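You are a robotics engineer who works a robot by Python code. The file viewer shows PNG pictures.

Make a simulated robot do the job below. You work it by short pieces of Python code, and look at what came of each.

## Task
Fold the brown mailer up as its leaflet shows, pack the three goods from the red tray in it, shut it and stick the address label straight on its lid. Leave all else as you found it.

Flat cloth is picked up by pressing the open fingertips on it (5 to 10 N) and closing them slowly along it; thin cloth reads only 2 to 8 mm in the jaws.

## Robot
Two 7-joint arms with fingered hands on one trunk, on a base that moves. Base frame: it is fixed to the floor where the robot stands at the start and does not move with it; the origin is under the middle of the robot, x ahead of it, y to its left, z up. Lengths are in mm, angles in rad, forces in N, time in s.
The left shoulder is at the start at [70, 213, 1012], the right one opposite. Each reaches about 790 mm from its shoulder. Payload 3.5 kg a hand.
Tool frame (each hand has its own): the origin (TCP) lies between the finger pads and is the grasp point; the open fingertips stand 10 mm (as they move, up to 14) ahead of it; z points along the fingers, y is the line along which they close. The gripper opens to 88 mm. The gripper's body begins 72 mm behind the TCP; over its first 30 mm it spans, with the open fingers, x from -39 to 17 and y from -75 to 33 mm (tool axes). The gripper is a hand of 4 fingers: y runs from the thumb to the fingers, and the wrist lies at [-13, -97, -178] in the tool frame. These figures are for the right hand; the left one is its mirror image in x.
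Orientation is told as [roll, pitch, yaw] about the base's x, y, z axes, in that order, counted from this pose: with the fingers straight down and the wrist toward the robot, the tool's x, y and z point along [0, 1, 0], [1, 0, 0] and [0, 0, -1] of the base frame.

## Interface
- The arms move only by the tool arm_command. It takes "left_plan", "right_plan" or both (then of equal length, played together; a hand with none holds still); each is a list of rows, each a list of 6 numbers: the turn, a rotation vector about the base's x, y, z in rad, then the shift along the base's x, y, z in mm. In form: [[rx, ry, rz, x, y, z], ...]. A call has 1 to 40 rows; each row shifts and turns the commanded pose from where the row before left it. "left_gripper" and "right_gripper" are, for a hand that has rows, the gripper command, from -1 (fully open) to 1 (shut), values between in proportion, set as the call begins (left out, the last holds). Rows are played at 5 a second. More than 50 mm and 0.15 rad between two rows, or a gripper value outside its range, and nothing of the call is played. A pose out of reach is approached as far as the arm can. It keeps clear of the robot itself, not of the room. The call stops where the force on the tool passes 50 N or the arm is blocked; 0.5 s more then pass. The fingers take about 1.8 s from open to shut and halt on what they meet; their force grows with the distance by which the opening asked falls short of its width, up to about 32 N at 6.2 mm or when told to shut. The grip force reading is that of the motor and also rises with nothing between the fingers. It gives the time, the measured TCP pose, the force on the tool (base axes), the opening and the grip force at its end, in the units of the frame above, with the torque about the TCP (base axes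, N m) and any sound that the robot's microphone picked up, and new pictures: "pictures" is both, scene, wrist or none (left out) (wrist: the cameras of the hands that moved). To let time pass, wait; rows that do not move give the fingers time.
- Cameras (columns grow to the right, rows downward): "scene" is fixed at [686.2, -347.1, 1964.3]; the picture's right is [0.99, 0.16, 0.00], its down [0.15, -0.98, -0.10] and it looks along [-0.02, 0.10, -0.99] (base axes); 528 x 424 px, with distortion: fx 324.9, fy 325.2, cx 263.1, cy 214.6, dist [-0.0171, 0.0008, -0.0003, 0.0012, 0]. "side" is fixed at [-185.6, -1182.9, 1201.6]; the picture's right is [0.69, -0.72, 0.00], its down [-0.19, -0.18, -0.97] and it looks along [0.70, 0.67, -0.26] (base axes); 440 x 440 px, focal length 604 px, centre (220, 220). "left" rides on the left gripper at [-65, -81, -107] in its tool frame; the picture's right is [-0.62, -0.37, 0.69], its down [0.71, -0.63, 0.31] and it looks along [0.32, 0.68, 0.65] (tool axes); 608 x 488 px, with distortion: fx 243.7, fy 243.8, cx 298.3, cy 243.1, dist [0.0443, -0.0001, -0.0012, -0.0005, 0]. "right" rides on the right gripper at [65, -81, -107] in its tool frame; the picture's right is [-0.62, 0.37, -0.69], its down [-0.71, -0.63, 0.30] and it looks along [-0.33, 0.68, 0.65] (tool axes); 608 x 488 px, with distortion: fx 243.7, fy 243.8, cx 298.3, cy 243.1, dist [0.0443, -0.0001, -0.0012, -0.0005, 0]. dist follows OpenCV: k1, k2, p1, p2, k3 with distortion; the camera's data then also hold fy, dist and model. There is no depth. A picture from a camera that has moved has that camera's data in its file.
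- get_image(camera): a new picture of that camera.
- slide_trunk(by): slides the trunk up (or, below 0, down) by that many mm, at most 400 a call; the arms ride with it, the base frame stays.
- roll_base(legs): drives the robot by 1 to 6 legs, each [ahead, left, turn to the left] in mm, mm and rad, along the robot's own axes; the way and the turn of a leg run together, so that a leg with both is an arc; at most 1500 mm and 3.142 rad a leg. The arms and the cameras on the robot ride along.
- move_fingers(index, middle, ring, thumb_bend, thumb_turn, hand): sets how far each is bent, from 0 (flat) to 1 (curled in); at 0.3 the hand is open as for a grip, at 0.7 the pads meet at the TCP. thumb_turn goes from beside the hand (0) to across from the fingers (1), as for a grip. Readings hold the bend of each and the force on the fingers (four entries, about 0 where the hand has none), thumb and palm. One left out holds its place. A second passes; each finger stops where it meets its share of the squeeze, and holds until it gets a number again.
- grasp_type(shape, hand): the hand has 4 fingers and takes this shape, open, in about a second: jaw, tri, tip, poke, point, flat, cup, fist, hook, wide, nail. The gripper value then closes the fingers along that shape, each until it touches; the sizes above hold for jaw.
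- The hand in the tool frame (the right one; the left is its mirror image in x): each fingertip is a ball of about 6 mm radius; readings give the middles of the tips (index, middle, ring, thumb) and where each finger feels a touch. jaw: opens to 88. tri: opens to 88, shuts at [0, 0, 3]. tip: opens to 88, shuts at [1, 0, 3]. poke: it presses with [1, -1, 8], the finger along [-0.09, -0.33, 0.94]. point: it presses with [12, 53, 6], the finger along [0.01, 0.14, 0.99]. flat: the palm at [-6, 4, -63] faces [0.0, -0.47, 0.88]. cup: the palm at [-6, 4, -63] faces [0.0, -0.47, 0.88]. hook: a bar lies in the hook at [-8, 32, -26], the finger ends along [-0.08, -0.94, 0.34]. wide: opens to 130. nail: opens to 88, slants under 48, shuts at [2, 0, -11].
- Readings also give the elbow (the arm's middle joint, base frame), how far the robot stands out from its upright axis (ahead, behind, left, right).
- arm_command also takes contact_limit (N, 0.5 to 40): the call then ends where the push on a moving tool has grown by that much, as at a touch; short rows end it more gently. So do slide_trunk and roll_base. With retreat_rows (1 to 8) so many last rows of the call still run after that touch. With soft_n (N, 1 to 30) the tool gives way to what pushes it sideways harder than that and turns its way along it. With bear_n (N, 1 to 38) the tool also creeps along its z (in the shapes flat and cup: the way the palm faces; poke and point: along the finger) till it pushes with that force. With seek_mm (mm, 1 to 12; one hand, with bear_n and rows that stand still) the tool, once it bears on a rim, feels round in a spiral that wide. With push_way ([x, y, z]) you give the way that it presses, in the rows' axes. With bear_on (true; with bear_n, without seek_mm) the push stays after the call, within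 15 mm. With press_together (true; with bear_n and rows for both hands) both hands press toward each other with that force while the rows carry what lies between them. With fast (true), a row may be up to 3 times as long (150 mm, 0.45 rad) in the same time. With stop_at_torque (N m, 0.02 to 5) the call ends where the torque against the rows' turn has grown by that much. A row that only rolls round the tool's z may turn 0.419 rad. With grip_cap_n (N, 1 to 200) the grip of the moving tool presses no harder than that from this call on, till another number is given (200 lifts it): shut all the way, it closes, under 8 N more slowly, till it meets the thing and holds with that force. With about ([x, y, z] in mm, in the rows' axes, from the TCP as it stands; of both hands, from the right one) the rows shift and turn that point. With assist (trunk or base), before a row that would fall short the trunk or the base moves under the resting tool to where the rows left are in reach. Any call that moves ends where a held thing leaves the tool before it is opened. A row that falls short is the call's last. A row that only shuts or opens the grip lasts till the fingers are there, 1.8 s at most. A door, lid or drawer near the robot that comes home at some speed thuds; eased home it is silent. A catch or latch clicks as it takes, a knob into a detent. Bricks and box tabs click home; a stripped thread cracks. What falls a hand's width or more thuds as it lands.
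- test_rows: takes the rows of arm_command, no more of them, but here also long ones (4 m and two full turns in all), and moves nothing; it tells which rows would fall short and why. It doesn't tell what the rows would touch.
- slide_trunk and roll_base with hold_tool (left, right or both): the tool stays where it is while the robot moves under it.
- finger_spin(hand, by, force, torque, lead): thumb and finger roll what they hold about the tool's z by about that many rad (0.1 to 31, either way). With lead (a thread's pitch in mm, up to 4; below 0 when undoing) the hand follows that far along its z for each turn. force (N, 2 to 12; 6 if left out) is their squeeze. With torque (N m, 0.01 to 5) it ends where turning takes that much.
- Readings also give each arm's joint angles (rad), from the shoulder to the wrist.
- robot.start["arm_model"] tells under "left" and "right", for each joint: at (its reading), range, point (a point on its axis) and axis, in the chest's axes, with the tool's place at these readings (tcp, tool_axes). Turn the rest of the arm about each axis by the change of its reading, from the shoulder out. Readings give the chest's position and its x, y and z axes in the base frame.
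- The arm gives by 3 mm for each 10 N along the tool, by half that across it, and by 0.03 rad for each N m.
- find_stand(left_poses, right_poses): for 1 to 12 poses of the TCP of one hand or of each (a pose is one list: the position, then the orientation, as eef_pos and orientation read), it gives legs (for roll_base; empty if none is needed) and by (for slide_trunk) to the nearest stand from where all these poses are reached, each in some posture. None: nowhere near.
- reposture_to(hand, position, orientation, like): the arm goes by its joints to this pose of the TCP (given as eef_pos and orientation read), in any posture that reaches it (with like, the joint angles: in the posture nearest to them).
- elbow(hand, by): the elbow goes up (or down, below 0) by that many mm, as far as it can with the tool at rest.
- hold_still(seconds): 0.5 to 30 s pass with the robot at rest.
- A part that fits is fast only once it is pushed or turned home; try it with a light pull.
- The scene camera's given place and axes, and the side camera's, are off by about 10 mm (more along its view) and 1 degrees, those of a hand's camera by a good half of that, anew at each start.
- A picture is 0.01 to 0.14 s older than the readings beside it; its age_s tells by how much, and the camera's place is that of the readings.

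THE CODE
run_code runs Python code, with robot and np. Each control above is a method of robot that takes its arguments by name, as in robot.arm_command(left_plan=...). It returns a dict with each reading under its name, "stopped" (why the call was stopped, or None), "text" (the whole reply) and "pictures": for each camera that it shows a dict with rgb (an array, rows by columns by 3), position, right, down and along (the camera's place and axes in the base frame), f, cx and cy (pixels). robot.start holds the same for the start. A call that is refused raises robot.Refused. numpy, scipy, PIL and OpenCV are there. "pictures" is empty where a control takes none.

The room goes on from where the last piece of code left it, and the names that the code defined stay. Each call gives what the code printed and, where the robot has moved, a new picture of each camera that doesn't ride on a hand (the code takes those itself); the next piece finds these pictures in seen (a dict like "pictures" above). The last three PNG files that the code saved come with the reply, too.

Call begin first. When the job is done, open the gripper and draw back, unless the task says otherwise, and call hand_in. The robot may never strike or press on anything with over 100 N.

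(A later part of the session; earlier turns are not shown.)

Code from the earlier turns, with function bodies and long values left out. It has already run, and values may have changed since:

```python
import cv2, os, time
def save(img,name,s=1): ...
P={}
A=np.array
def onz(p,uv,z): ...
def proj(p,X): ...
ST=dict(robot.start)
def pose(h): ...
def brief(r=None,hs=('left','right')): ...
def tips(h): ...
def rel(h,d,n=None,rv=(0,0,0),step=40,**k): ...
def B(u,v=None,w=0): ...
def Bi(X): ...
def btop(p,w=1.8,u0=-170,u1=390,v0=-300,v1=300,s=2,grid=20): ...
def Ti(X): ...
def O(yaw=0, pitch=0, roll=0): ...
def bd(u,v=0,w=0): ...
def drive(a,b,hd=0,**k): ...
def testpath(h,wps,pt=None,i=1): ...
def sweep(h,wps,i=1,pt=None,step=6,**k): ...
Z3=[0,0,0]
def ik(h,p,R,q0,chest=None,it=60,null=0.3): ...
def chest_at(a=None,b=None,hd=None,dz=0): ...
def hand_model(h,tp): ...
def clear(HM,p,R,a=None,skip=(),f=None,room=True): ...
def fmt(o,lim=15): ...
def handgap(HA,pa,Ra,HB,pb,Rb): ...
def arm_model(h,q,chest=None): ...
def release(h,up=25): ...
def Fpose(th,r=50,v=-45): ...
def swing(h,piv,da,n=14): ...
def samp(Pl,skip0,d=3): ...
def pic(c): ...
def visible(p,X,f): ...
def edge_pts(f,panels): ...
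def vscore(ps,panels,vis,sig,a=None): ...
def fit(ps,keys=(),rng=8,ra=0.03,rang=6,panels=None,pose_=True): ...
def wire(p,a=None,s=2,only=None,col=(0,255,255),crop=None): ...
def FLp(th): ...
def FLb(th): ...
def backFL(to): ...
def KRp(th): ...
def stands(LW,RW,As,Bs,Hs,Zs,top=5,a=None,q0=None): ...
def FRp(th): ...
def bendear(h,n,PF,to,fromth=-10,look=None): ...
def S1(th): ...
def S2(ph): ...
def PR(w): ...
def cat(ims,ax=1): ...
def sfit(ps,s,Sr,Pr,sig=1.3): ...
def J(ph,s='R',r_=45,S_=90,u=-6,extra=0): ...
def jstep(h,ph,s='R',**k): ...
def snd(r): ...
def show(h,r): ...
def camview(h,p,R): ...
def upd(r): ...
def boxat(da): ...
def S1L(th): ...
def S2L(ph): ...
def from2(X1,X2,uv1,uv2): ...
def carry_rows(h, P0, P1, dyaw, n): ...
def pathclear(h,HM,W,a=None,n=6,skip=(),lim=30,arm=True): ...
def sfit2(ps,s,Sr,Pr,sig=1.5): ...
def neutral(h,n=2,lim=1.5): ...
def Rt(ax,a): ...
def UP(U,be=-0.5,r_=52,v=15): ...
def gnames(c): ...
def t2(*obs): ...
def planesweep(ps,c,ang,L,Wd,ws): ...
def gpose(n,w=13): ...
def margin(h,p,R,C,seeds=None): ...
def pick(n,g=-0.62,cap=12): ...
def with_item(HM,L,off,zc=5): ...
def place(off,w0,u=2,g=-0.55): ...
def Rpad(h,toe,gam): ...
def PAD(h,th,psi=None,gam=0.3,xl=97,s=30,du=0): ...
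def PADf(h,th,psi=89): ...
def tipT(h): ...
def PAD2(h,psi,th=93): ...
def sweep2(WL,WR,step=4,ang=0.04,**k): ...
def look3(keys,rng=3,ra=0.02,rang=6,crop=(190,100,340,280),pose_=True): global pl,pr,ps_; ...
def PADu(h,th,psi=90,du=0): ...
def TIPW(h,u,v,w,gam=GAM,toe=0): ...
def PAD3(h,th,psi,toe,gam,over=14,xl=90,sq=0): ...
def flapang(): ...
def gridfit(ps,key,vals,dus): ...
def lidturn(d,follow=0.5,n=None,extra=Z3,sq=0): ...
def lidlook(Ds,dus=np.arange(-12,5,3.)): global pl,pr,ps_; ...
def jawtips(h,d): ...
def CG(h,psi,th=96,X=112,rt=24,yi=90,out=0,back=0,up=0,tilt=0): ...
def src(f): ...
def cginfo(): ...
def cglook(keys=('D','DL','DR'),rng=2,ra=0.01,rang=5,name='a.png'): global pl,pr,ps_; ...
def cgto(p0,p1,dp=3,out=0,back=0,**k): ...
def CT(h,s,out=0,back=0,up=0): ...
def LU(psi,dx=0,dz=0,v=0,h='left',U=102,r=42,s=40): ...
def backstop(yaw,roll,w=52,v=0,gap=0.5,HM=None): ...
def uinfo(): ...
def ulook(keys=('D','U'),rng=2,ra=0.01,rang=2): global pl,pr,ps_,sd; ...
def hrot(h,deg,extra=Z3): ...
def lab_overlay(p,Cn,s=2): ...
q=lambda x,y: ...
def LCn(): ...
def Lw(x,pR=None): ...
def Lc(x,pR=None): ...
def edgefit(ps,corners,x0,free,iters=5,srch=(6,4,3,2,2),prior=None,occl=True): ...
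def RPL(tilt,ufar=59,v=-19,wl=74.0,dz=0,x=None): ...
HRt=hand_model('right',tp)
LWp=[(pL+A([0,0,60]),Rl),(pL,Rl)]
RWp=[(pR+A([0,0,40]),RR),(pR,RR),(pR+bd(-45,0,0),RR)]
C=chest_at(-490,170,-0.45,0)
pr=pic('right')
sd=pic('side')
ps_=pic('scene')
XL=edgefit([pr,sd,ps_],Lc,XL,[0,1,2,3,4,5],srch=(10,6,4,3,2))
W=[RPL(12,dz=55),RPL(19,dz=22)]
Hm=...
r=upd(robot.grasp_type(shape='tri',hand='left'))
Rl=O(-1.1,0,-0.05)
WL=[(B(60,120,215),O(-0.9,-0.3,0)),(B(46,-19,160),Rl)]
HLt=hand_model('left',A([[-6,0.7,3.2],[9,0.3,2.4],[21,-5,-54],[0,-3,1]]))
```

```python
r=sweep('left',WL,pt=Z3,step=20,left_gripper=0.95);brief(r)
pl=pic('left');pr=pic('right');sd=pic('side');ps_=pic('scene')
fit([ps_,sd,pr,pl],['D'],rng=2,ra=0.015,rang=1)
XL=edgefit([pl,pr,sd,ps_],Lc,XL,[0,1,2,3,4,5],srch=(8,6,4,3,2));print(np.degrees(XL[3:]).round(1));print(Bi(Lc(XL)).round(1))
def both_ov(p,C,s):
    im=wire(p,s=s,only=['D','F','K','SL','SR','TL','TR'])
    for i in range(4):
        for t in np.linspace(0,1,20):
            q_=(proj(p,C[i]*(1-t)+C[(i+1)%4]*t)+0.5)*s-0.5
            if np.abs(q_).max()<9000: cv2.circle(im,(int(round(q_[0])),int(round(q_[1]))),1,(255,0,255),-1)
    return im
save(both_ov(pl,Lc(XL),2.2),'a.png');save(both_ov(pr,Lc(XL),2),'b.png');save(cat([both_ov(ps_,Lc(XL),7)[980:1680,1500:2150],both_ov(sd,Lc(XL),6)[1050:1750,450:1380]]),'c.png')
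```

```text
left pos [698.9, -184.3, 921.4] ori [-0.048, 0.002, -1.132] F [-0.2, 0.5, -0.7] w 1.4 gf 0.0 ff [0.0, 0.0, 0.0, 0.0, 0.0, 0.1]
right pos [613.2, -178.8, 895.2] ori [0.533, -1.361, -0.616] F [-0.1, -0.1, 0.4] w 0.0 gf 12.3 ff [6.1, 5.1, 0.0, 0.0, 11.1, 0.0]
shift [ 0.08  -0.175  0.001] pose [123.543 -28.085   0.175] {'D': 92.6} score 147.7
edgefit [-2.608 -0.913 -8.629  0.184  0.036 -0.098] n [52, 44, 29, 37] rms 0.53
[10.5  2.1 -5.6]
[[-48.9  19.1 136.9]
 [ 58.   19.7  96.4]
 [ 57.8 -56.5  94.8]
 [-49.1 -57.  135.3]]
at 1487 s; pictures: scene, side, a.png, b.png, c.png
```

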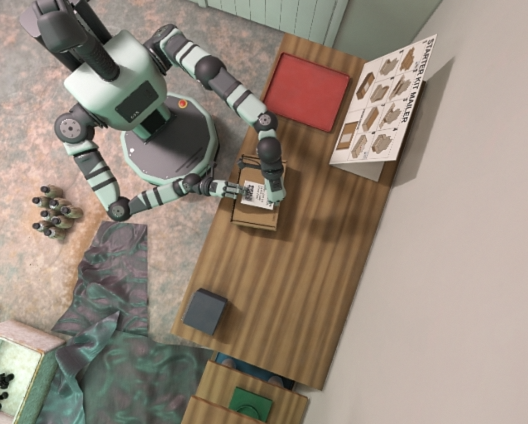

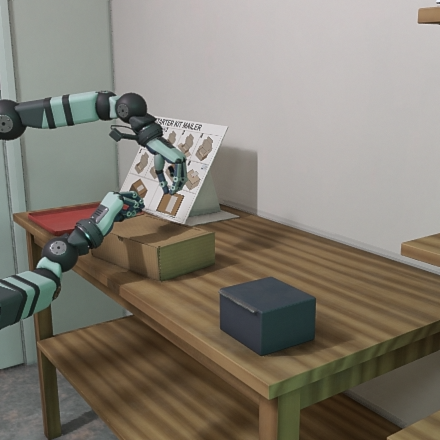

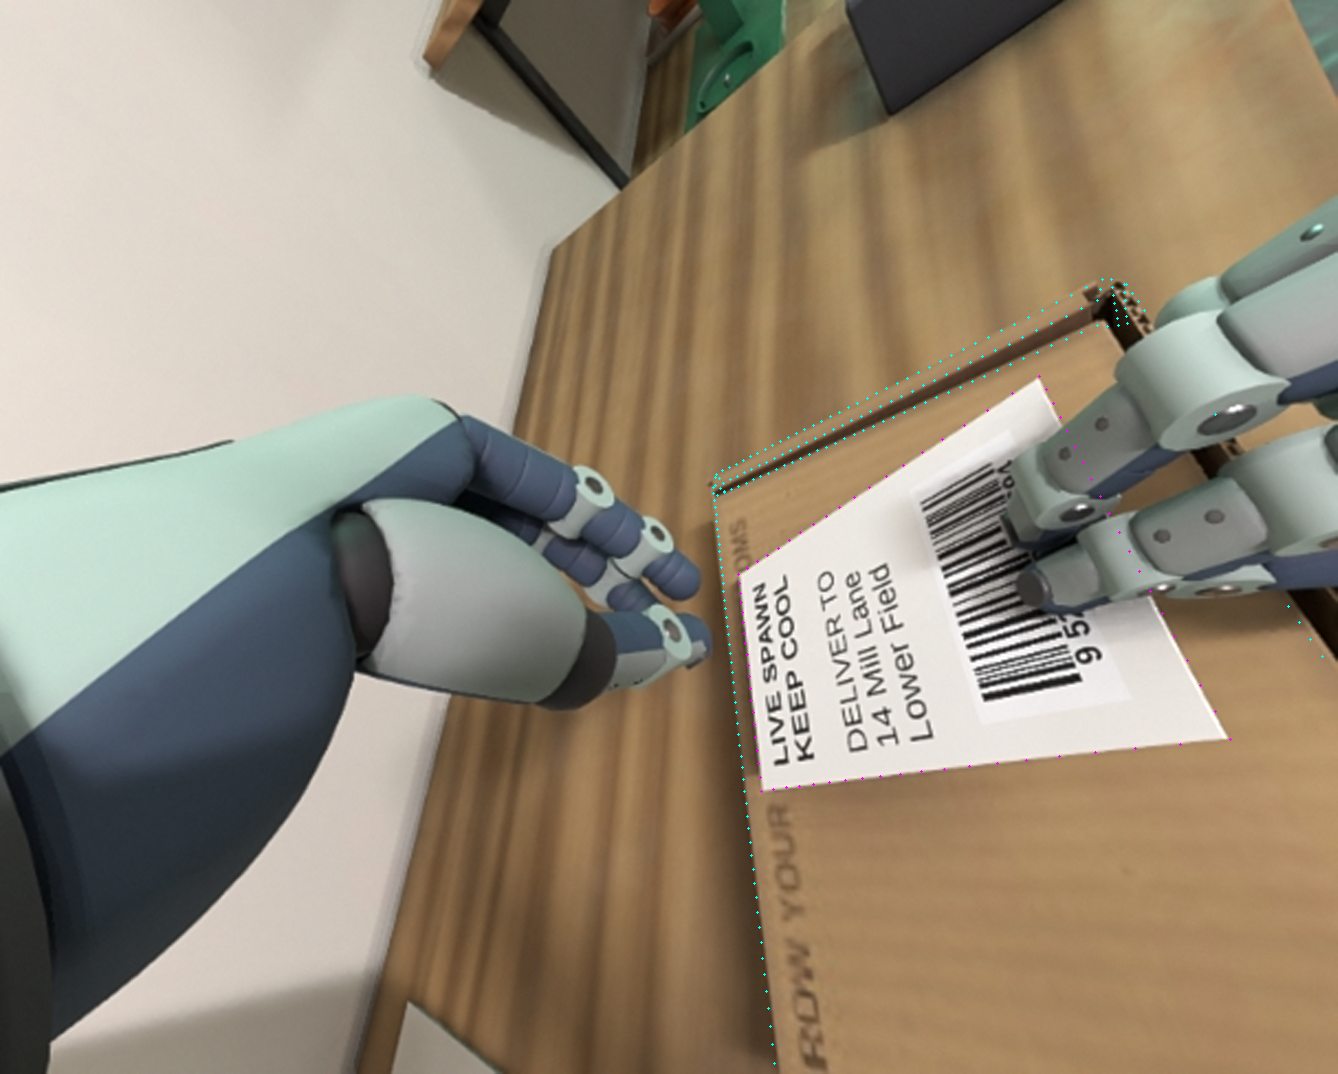

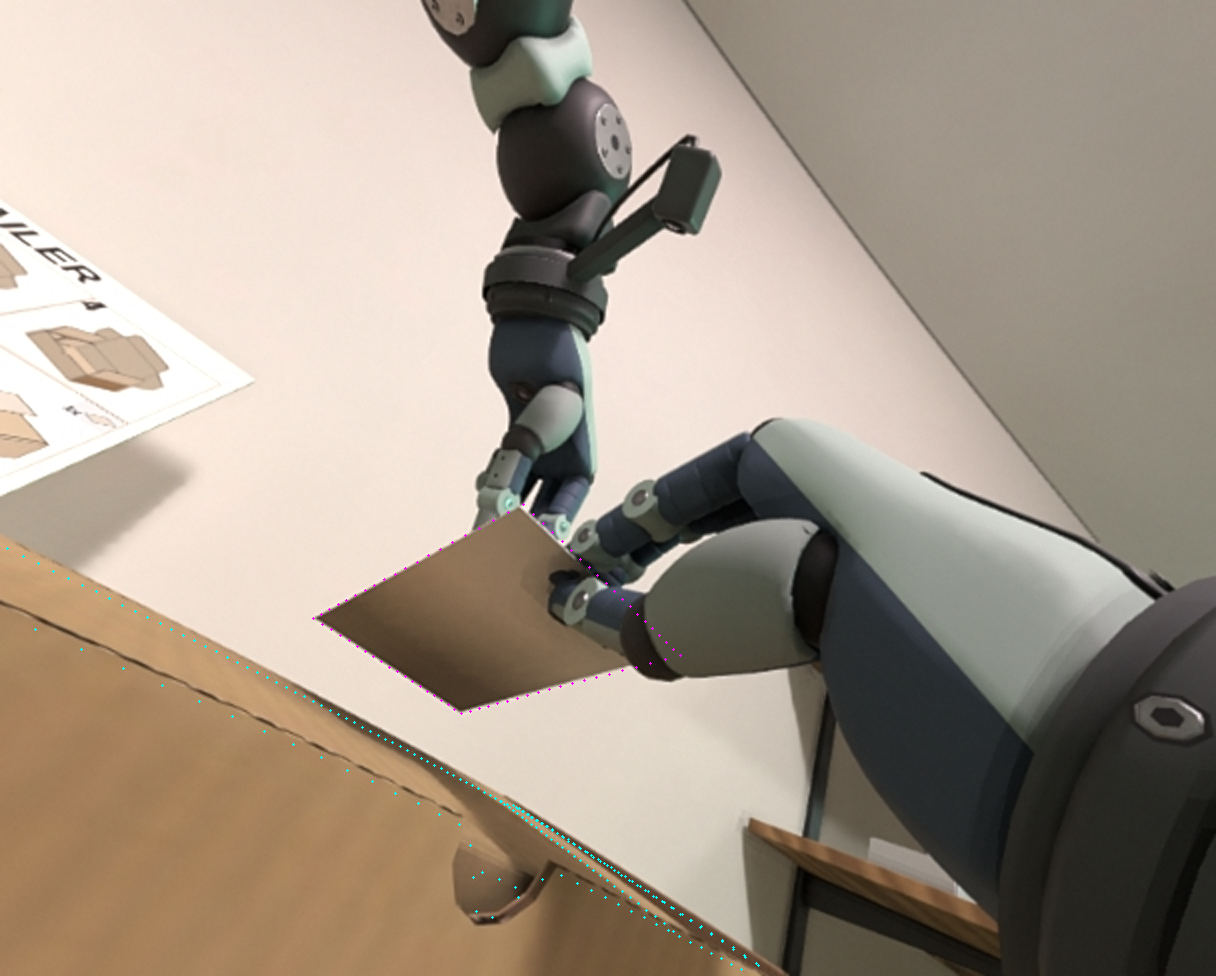

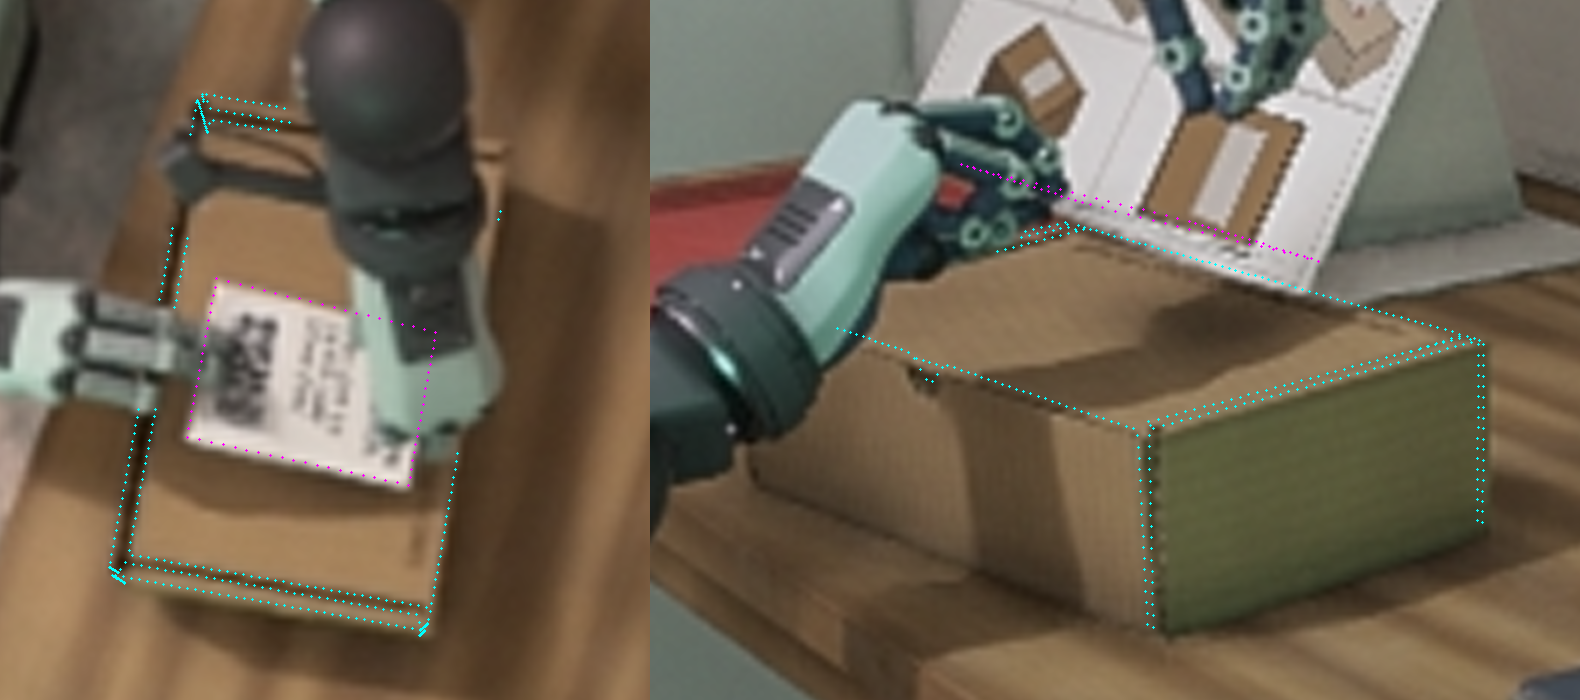

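```python
def lablook(srch=(6,4,3,2,2),cams=('left','right','scene')):
    global pl,pr,sd,ps_,XL
    pl=pic('left');pr=pic('right');sd=pic('side');ps_=pic('scene')
    XL=edgefit([P[c] for c in cams],Lc,XL,[0,1,2,3,4,5],srch=srch);print(np.degrees(XL[3:]).round(1));print(Bi(Lc(XL)).round(1).tolist())
    save(cat([both_ov(pl,Lc(XL),2)[:,500:],both_ov(pr,Lc(XL),2)[:,100:900]]),'a.png');save(cat([both_ov(ps_,Lc(XL),7)[980:1680,1500:2150],both_ov(sd,Lc(XL),6)[1050:1750,450:1380]]),'c.png')
r=sweep('right',[RPL(19,57.5,-20.5,dz=4)],pt=Z3,step=3,contact_limit=3);brief(r,['right'])
lablook()
print(fmt(clear(HRt,*pose('right')),30))
```

```text
right pos [611.5, -178.3, 873.6] ori [0.535, -1.393, -0.615] F [0.0, -0.4, -0.8] w 0.0 gf 12.2 ff [5.3, 5.2, 0.0, 0.1, 10.4, 0.0]
edgefit [-3.334 -0.241 -8.657  0.186  0.011 -0.074] n [53, 20, 38] rms 0.45
[10.6  0.6 -4.2]
[[-49.5, 18.8, 115.7], [58.3, 16.4, 77.8], [56.1, -59.7, 76.2], [-51.8, -57.4, 114.1]]
F:11(th) U:19(th) D:19(th)
at 1489 s; pictures: scene, side, a.png, c.png
```

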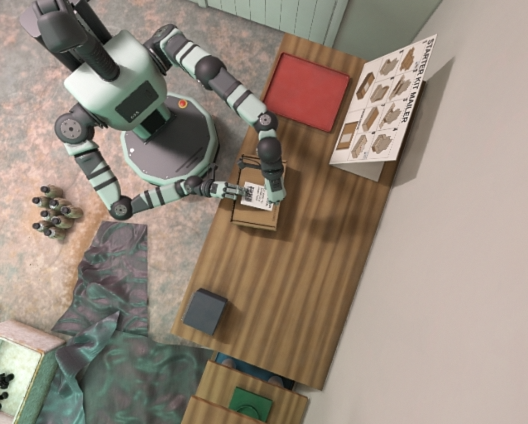

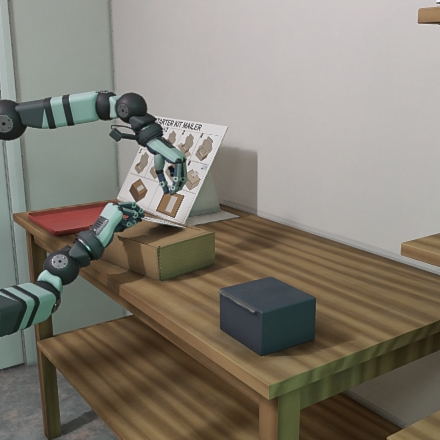

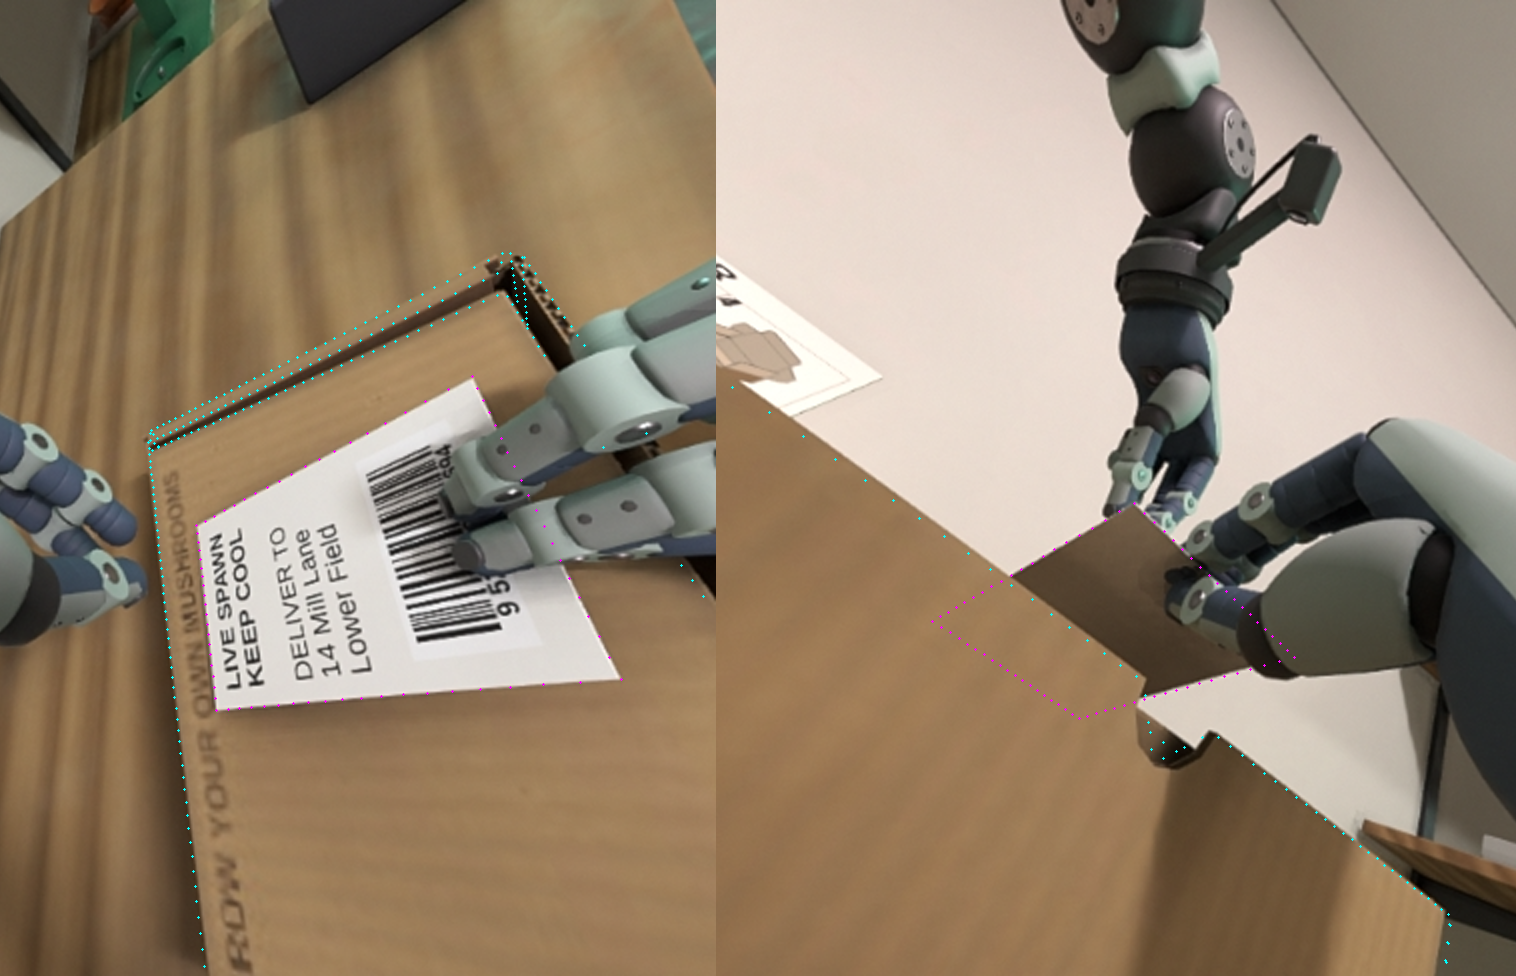

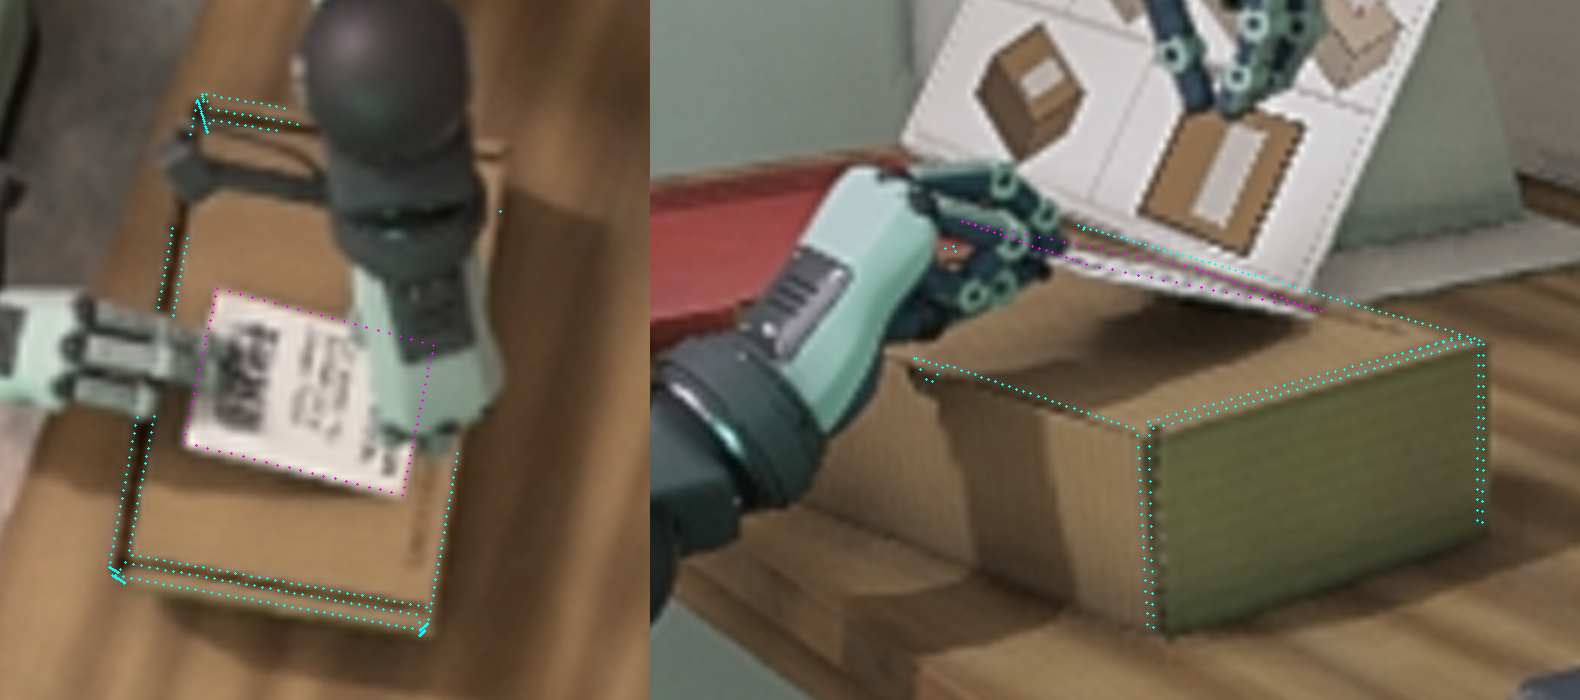

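```python
r=sweep('right',[RPL(18.5,57.5,-20.5,dz=4)],pt=Z3,step=2,contact_limit=3);brief(r,['right']);print(ST['right_fingertips'])
lablook()
def lidrect(p,w=74,s=4): return btop(p,w=w,u0=-95,u1=95,v0=-135,v1=135,s=s,grid=0)
im=lidrect(pl)
for v_ in(-112,-58.6,17.6,112): cv2.line(im,(int((135-v_)*4),0),(int((135-v_)*4),760),(0,255,255),1)
for u_ in(79.5,57.5,-73): cv2.line(im,(0,int((95-u_)*4)),(1080,int((95-u_)*4)),(0,255,255),1)
save(im,'b.png')
```

```text
right pos [610.0, -181.0, 872.7] ori [0.486, -1.419, -0.534] F [-0.2, 0.7, 0.5] w 0.0 gf 12.8 ff [5.2, 5.2, 0.0, 0.1, 10.4, 0.1]
[[6.6, 3.0, 4.2], [-7.1, 4.3, 3.0], [-20.5, -4.4, -55.3], [0.1, -4.2, 1.9]]
edgefit [-1.666 -0.128 -7.448  0.187  0.01  -0.061] n [53, 12, 38] rms 0.33
[10.7  0.5 -3.5]
[[-50.7, 17.4, 114.4], [57.8, 17.8, 78.5], [57.7, -58.4, 77.5], [-50.8, -58.8, 113.5]]
at 1490 s; pictures: scene, side, a.png, c.png, b.png
```

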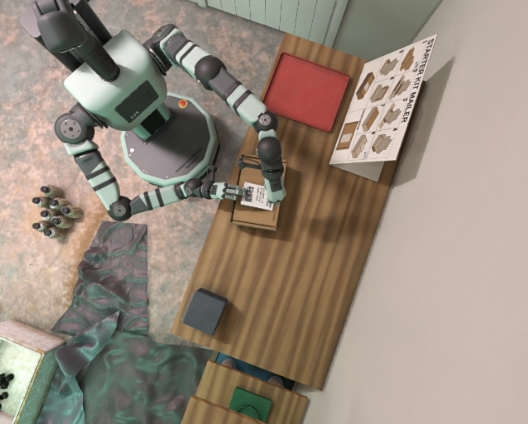

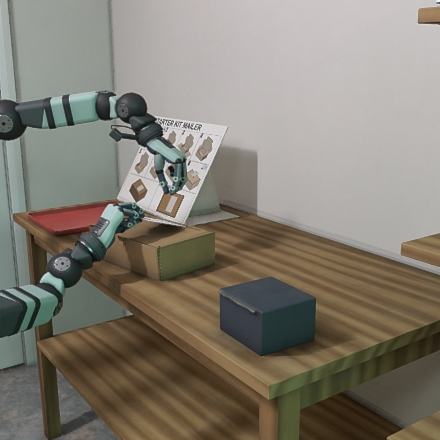

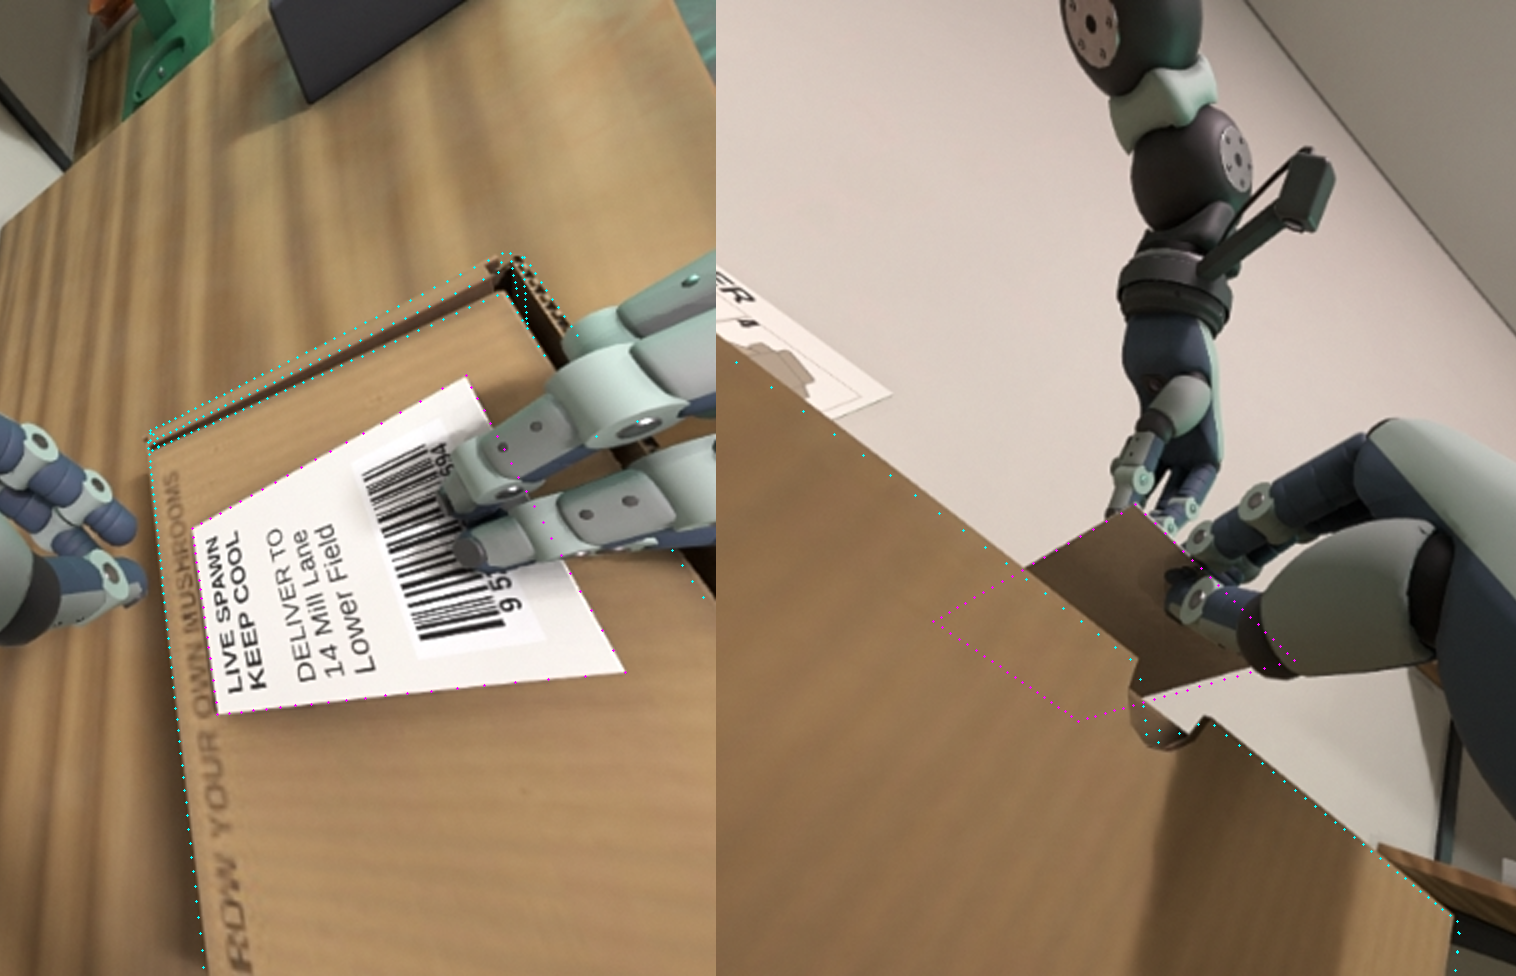

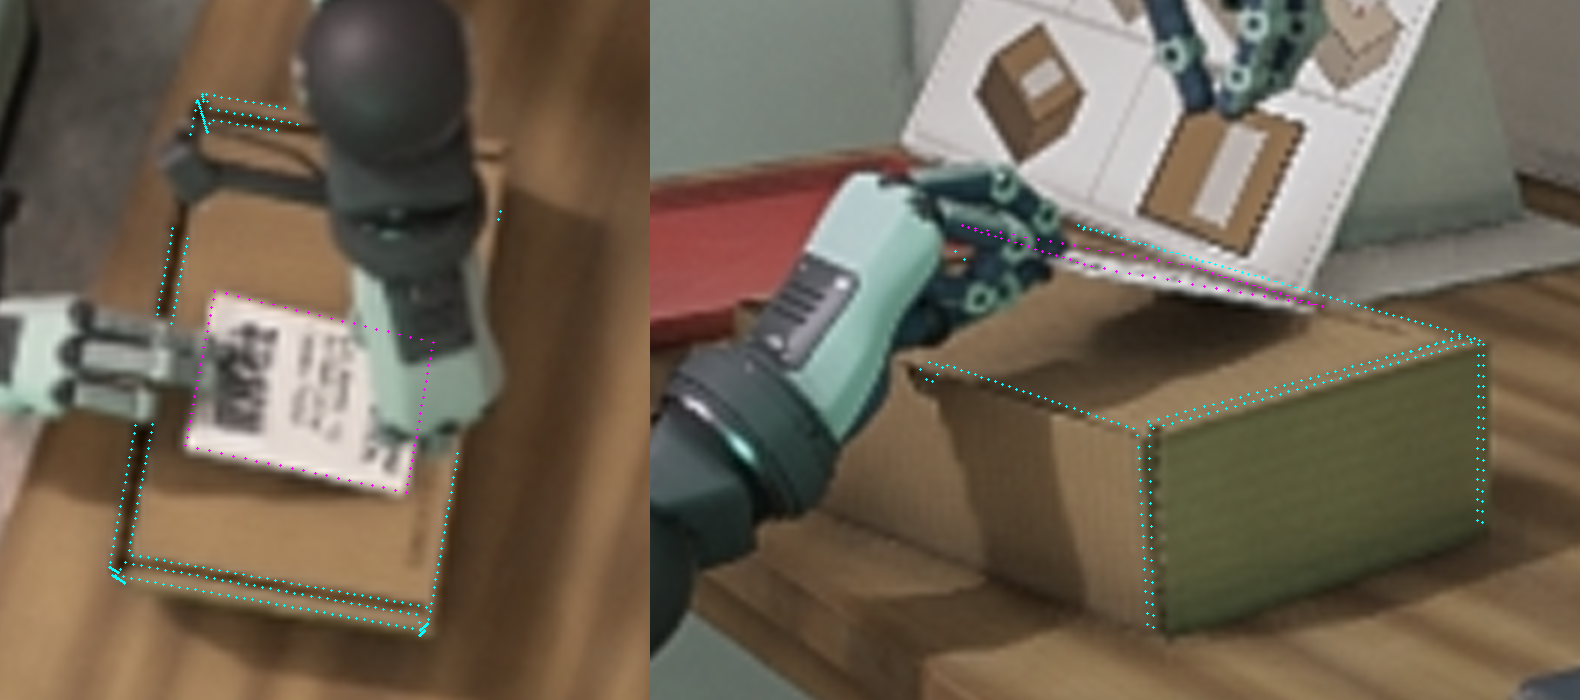

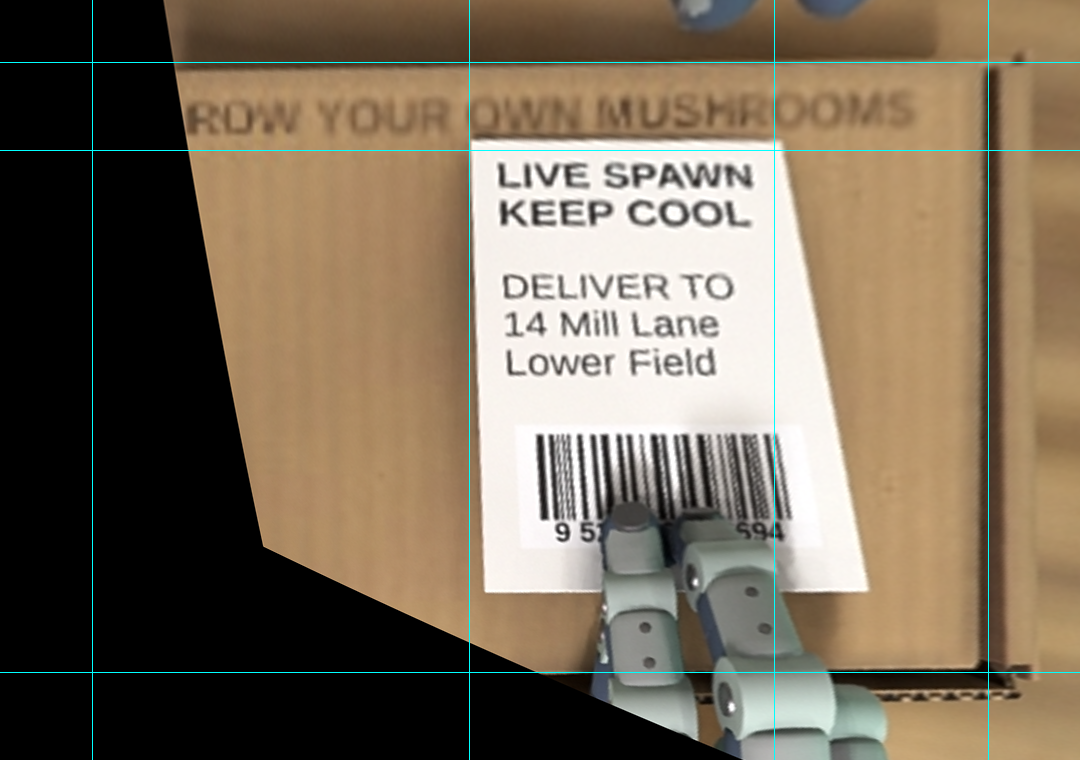

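```python
r=rel('right',A([0,0,-5.])+bd(-0.7,0,0),n=4,contact_limit=3);brief(r,['right'])
print(fmt(clear(HRt,*pose('right')),30))
r=upd(robot.arm_command(left_plan=[[0]*6]*4,left_gripper=1,grip_cap_n=6));print(ST['left_fingertips'])
tl=A(ST['left_fingertips']);ptl=(tl[0]+tl[1]+tl[3])/3
r=sweep('left',[(B(44,-20.5,104),Rl)],pt=ptl,step=8,contact_limit=2);print(Bi(tips('left')).round(1).tolist())
lablook(cams=('left','scene'))
```

```text
right pos [609.7, -179.4, 868.9] ori [0.492, -1.419, -0.538] F [-0.3, -0.6, 0.0] w 0.0 gf 11.6 ff [5.3, 5.2, 0.0, 0.0, 10.4, 0.1]
F:7(th) D:14(th) U:14(th)
[[-8.0, 3.8, 3.0], [7.8, 3.4, 3.3], [21.1, -5.3, -50.9], [0.4, -2.5, 1.5]]
[[35.1, -24.7, 101.7], [49.0, -17.2, 100.6], [60.0, -3.1, 157.1], [39.9, -15.2, 102.8]]
edgefit [-2.816 -1.288 -8.302  0.174  0.014 -0.086] n [43, 36] rms 0.3
[10.   0.8 -4.9]
[[-52.6, 17.8, 108.4], [56.4, 18.3, 74.0], [57.0, -57.9, 74.7], [-52.0, -58.4, 109.2]]
at 1495 s; pictures: scene, side, a.png, c.png
```

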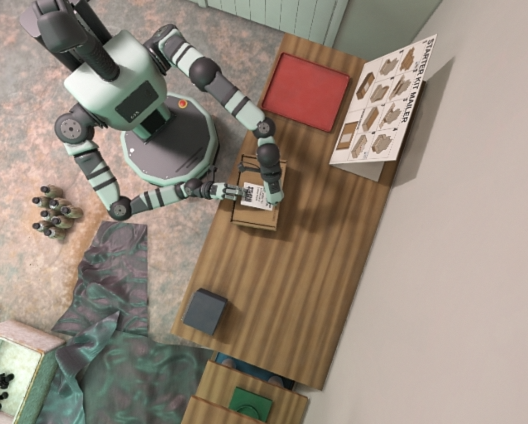

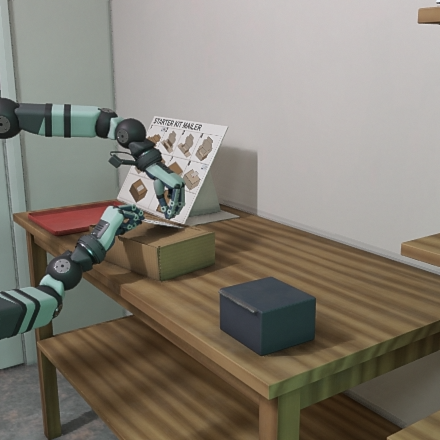

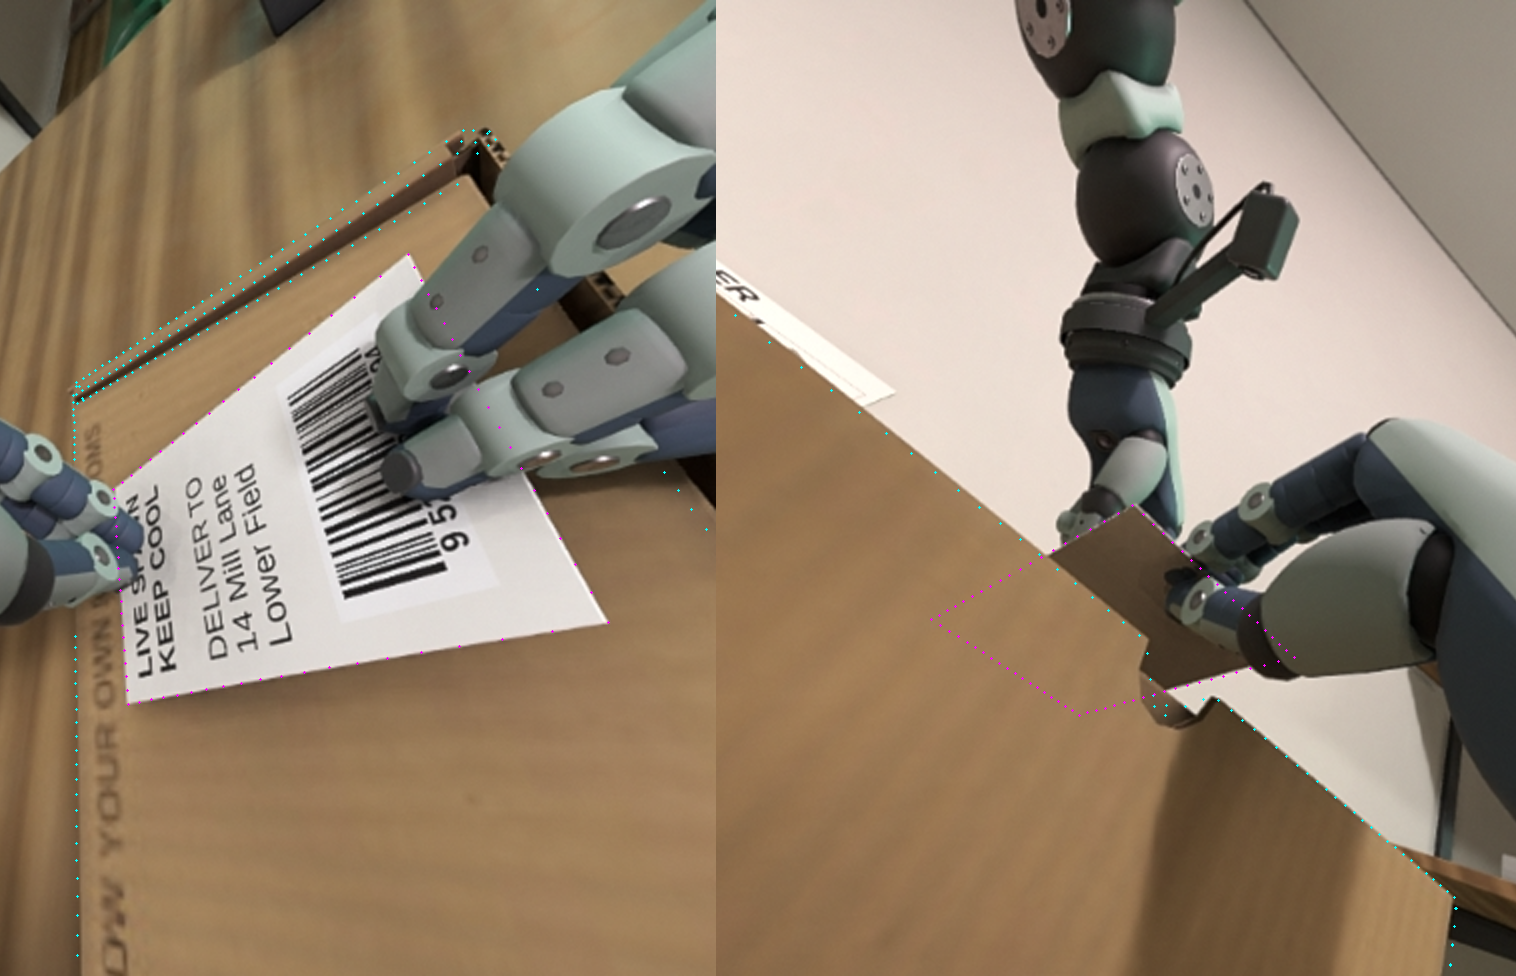

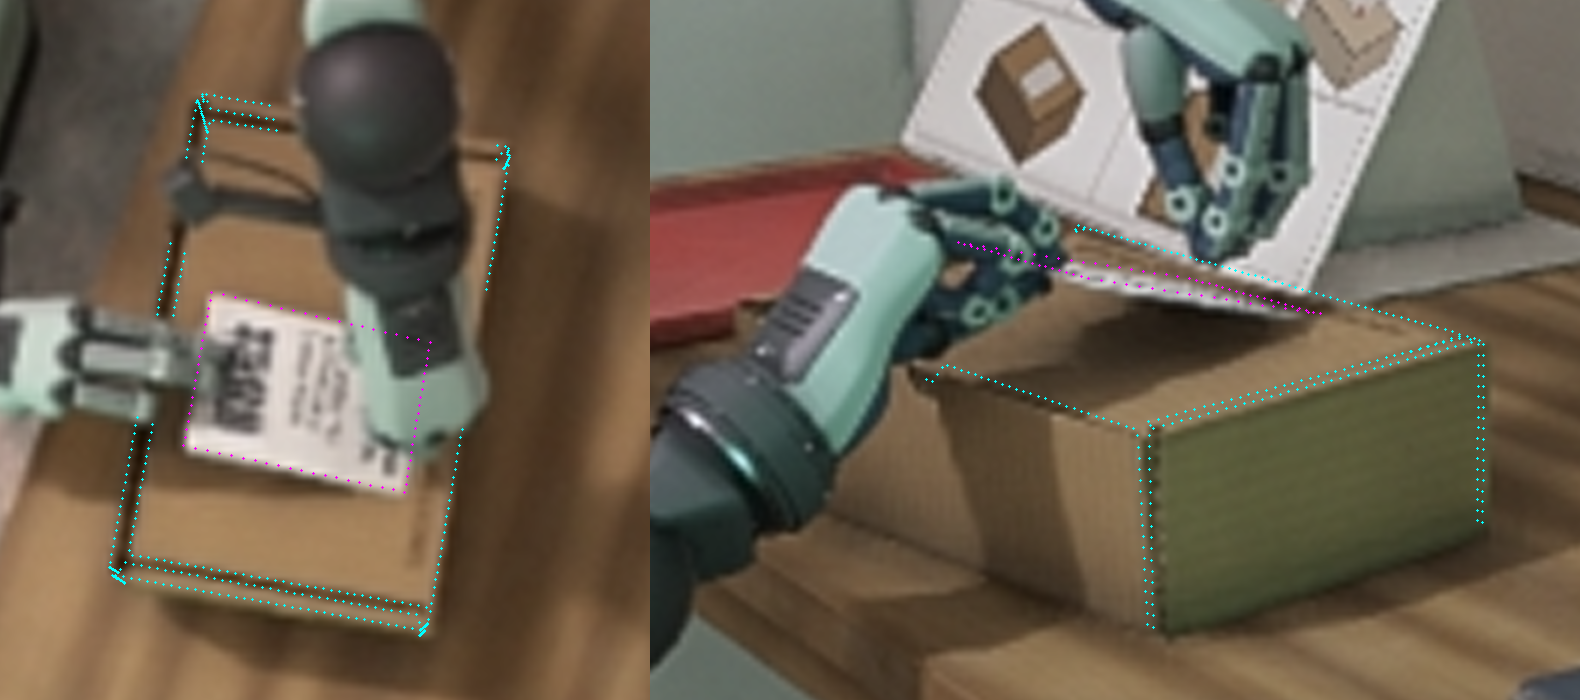

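```python
r=rel('left',bd(3,2.5,-9),n=4,contact_limit=1.5);print(Bi(tips('left')).round(1).tolist(),ST['left_finger forces'],r['stopped'])
if not r['stopped']:
    r=rel('left',bd(0,0,-9),n=12,contact_limit=1.2);print(Bi(tips('left')).round(1).tolist(),ST['left_finger forces'],r['stopped'])
r=upd(robot.arm_command(left_plan=[[0]*6]*8,bear_n=2.5,bear_on=True));brief(r);print(Bi(tips('left')).round(1).tolist())
lablook(cams=('left','scene'))
```

```text
[[38.1, -22.5, 92.0], [52.0, -15.0, 90.9], [63.0, -0.9, 147.4], [42.8, -13.0, 93.1]] [0.0, 0.0, 0.1, 0.0, 0.1, 0.0] None
[[37.7, -21.9, 89.0], [52.7, -16.2, 88.0], [63.7, -2.2, 144.5], [43.5, -14.2, 90.2]] [0.0, 0.0, 0.1, 0.0, 0.0, 0.1] stopped in row 7 (left hand): the force on the tool changed by as much as was asked; the commanded pose now lies on the row's line, as far along as the tool got
left pos [697.6, -180.8, 851.1] ori [-0.05, -0.006, -1.133] F [0.6, 0.0, 1.5] w 0.0 gf 5.5 ff [0.1, 0.0, 0.0, 0.0, 0.1, 0.0]
right pos [609.4, -179.4, 868.8] ori [0.491, -1.42, -0.537] F [-1.3, 0.7, -1.4] w 0.0 gf 11.8 ff [5.3, 5.1, 0.0, 0.0, 10.8, 0.1]
[[37.6, -21.7, 88.9], [52.6, -16.0, 87.9], [63.6, -1.9, 144.4], [43.4, -14.0, 90.1]]
edgefit [-3.397  0.376 -7.233  0.178  0.008 -0.083] n [39, 38] rms 0.25
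[10.2  0.5 -4.8]
[[-51.3, 17.2, 110.1], [57.5, 17.4, 75.2], [57.9, -58.8, 75.8], [-51.0, -59.0, 110.7]]
at 1503 s; pictures: scene, side, a.png, c.png
```

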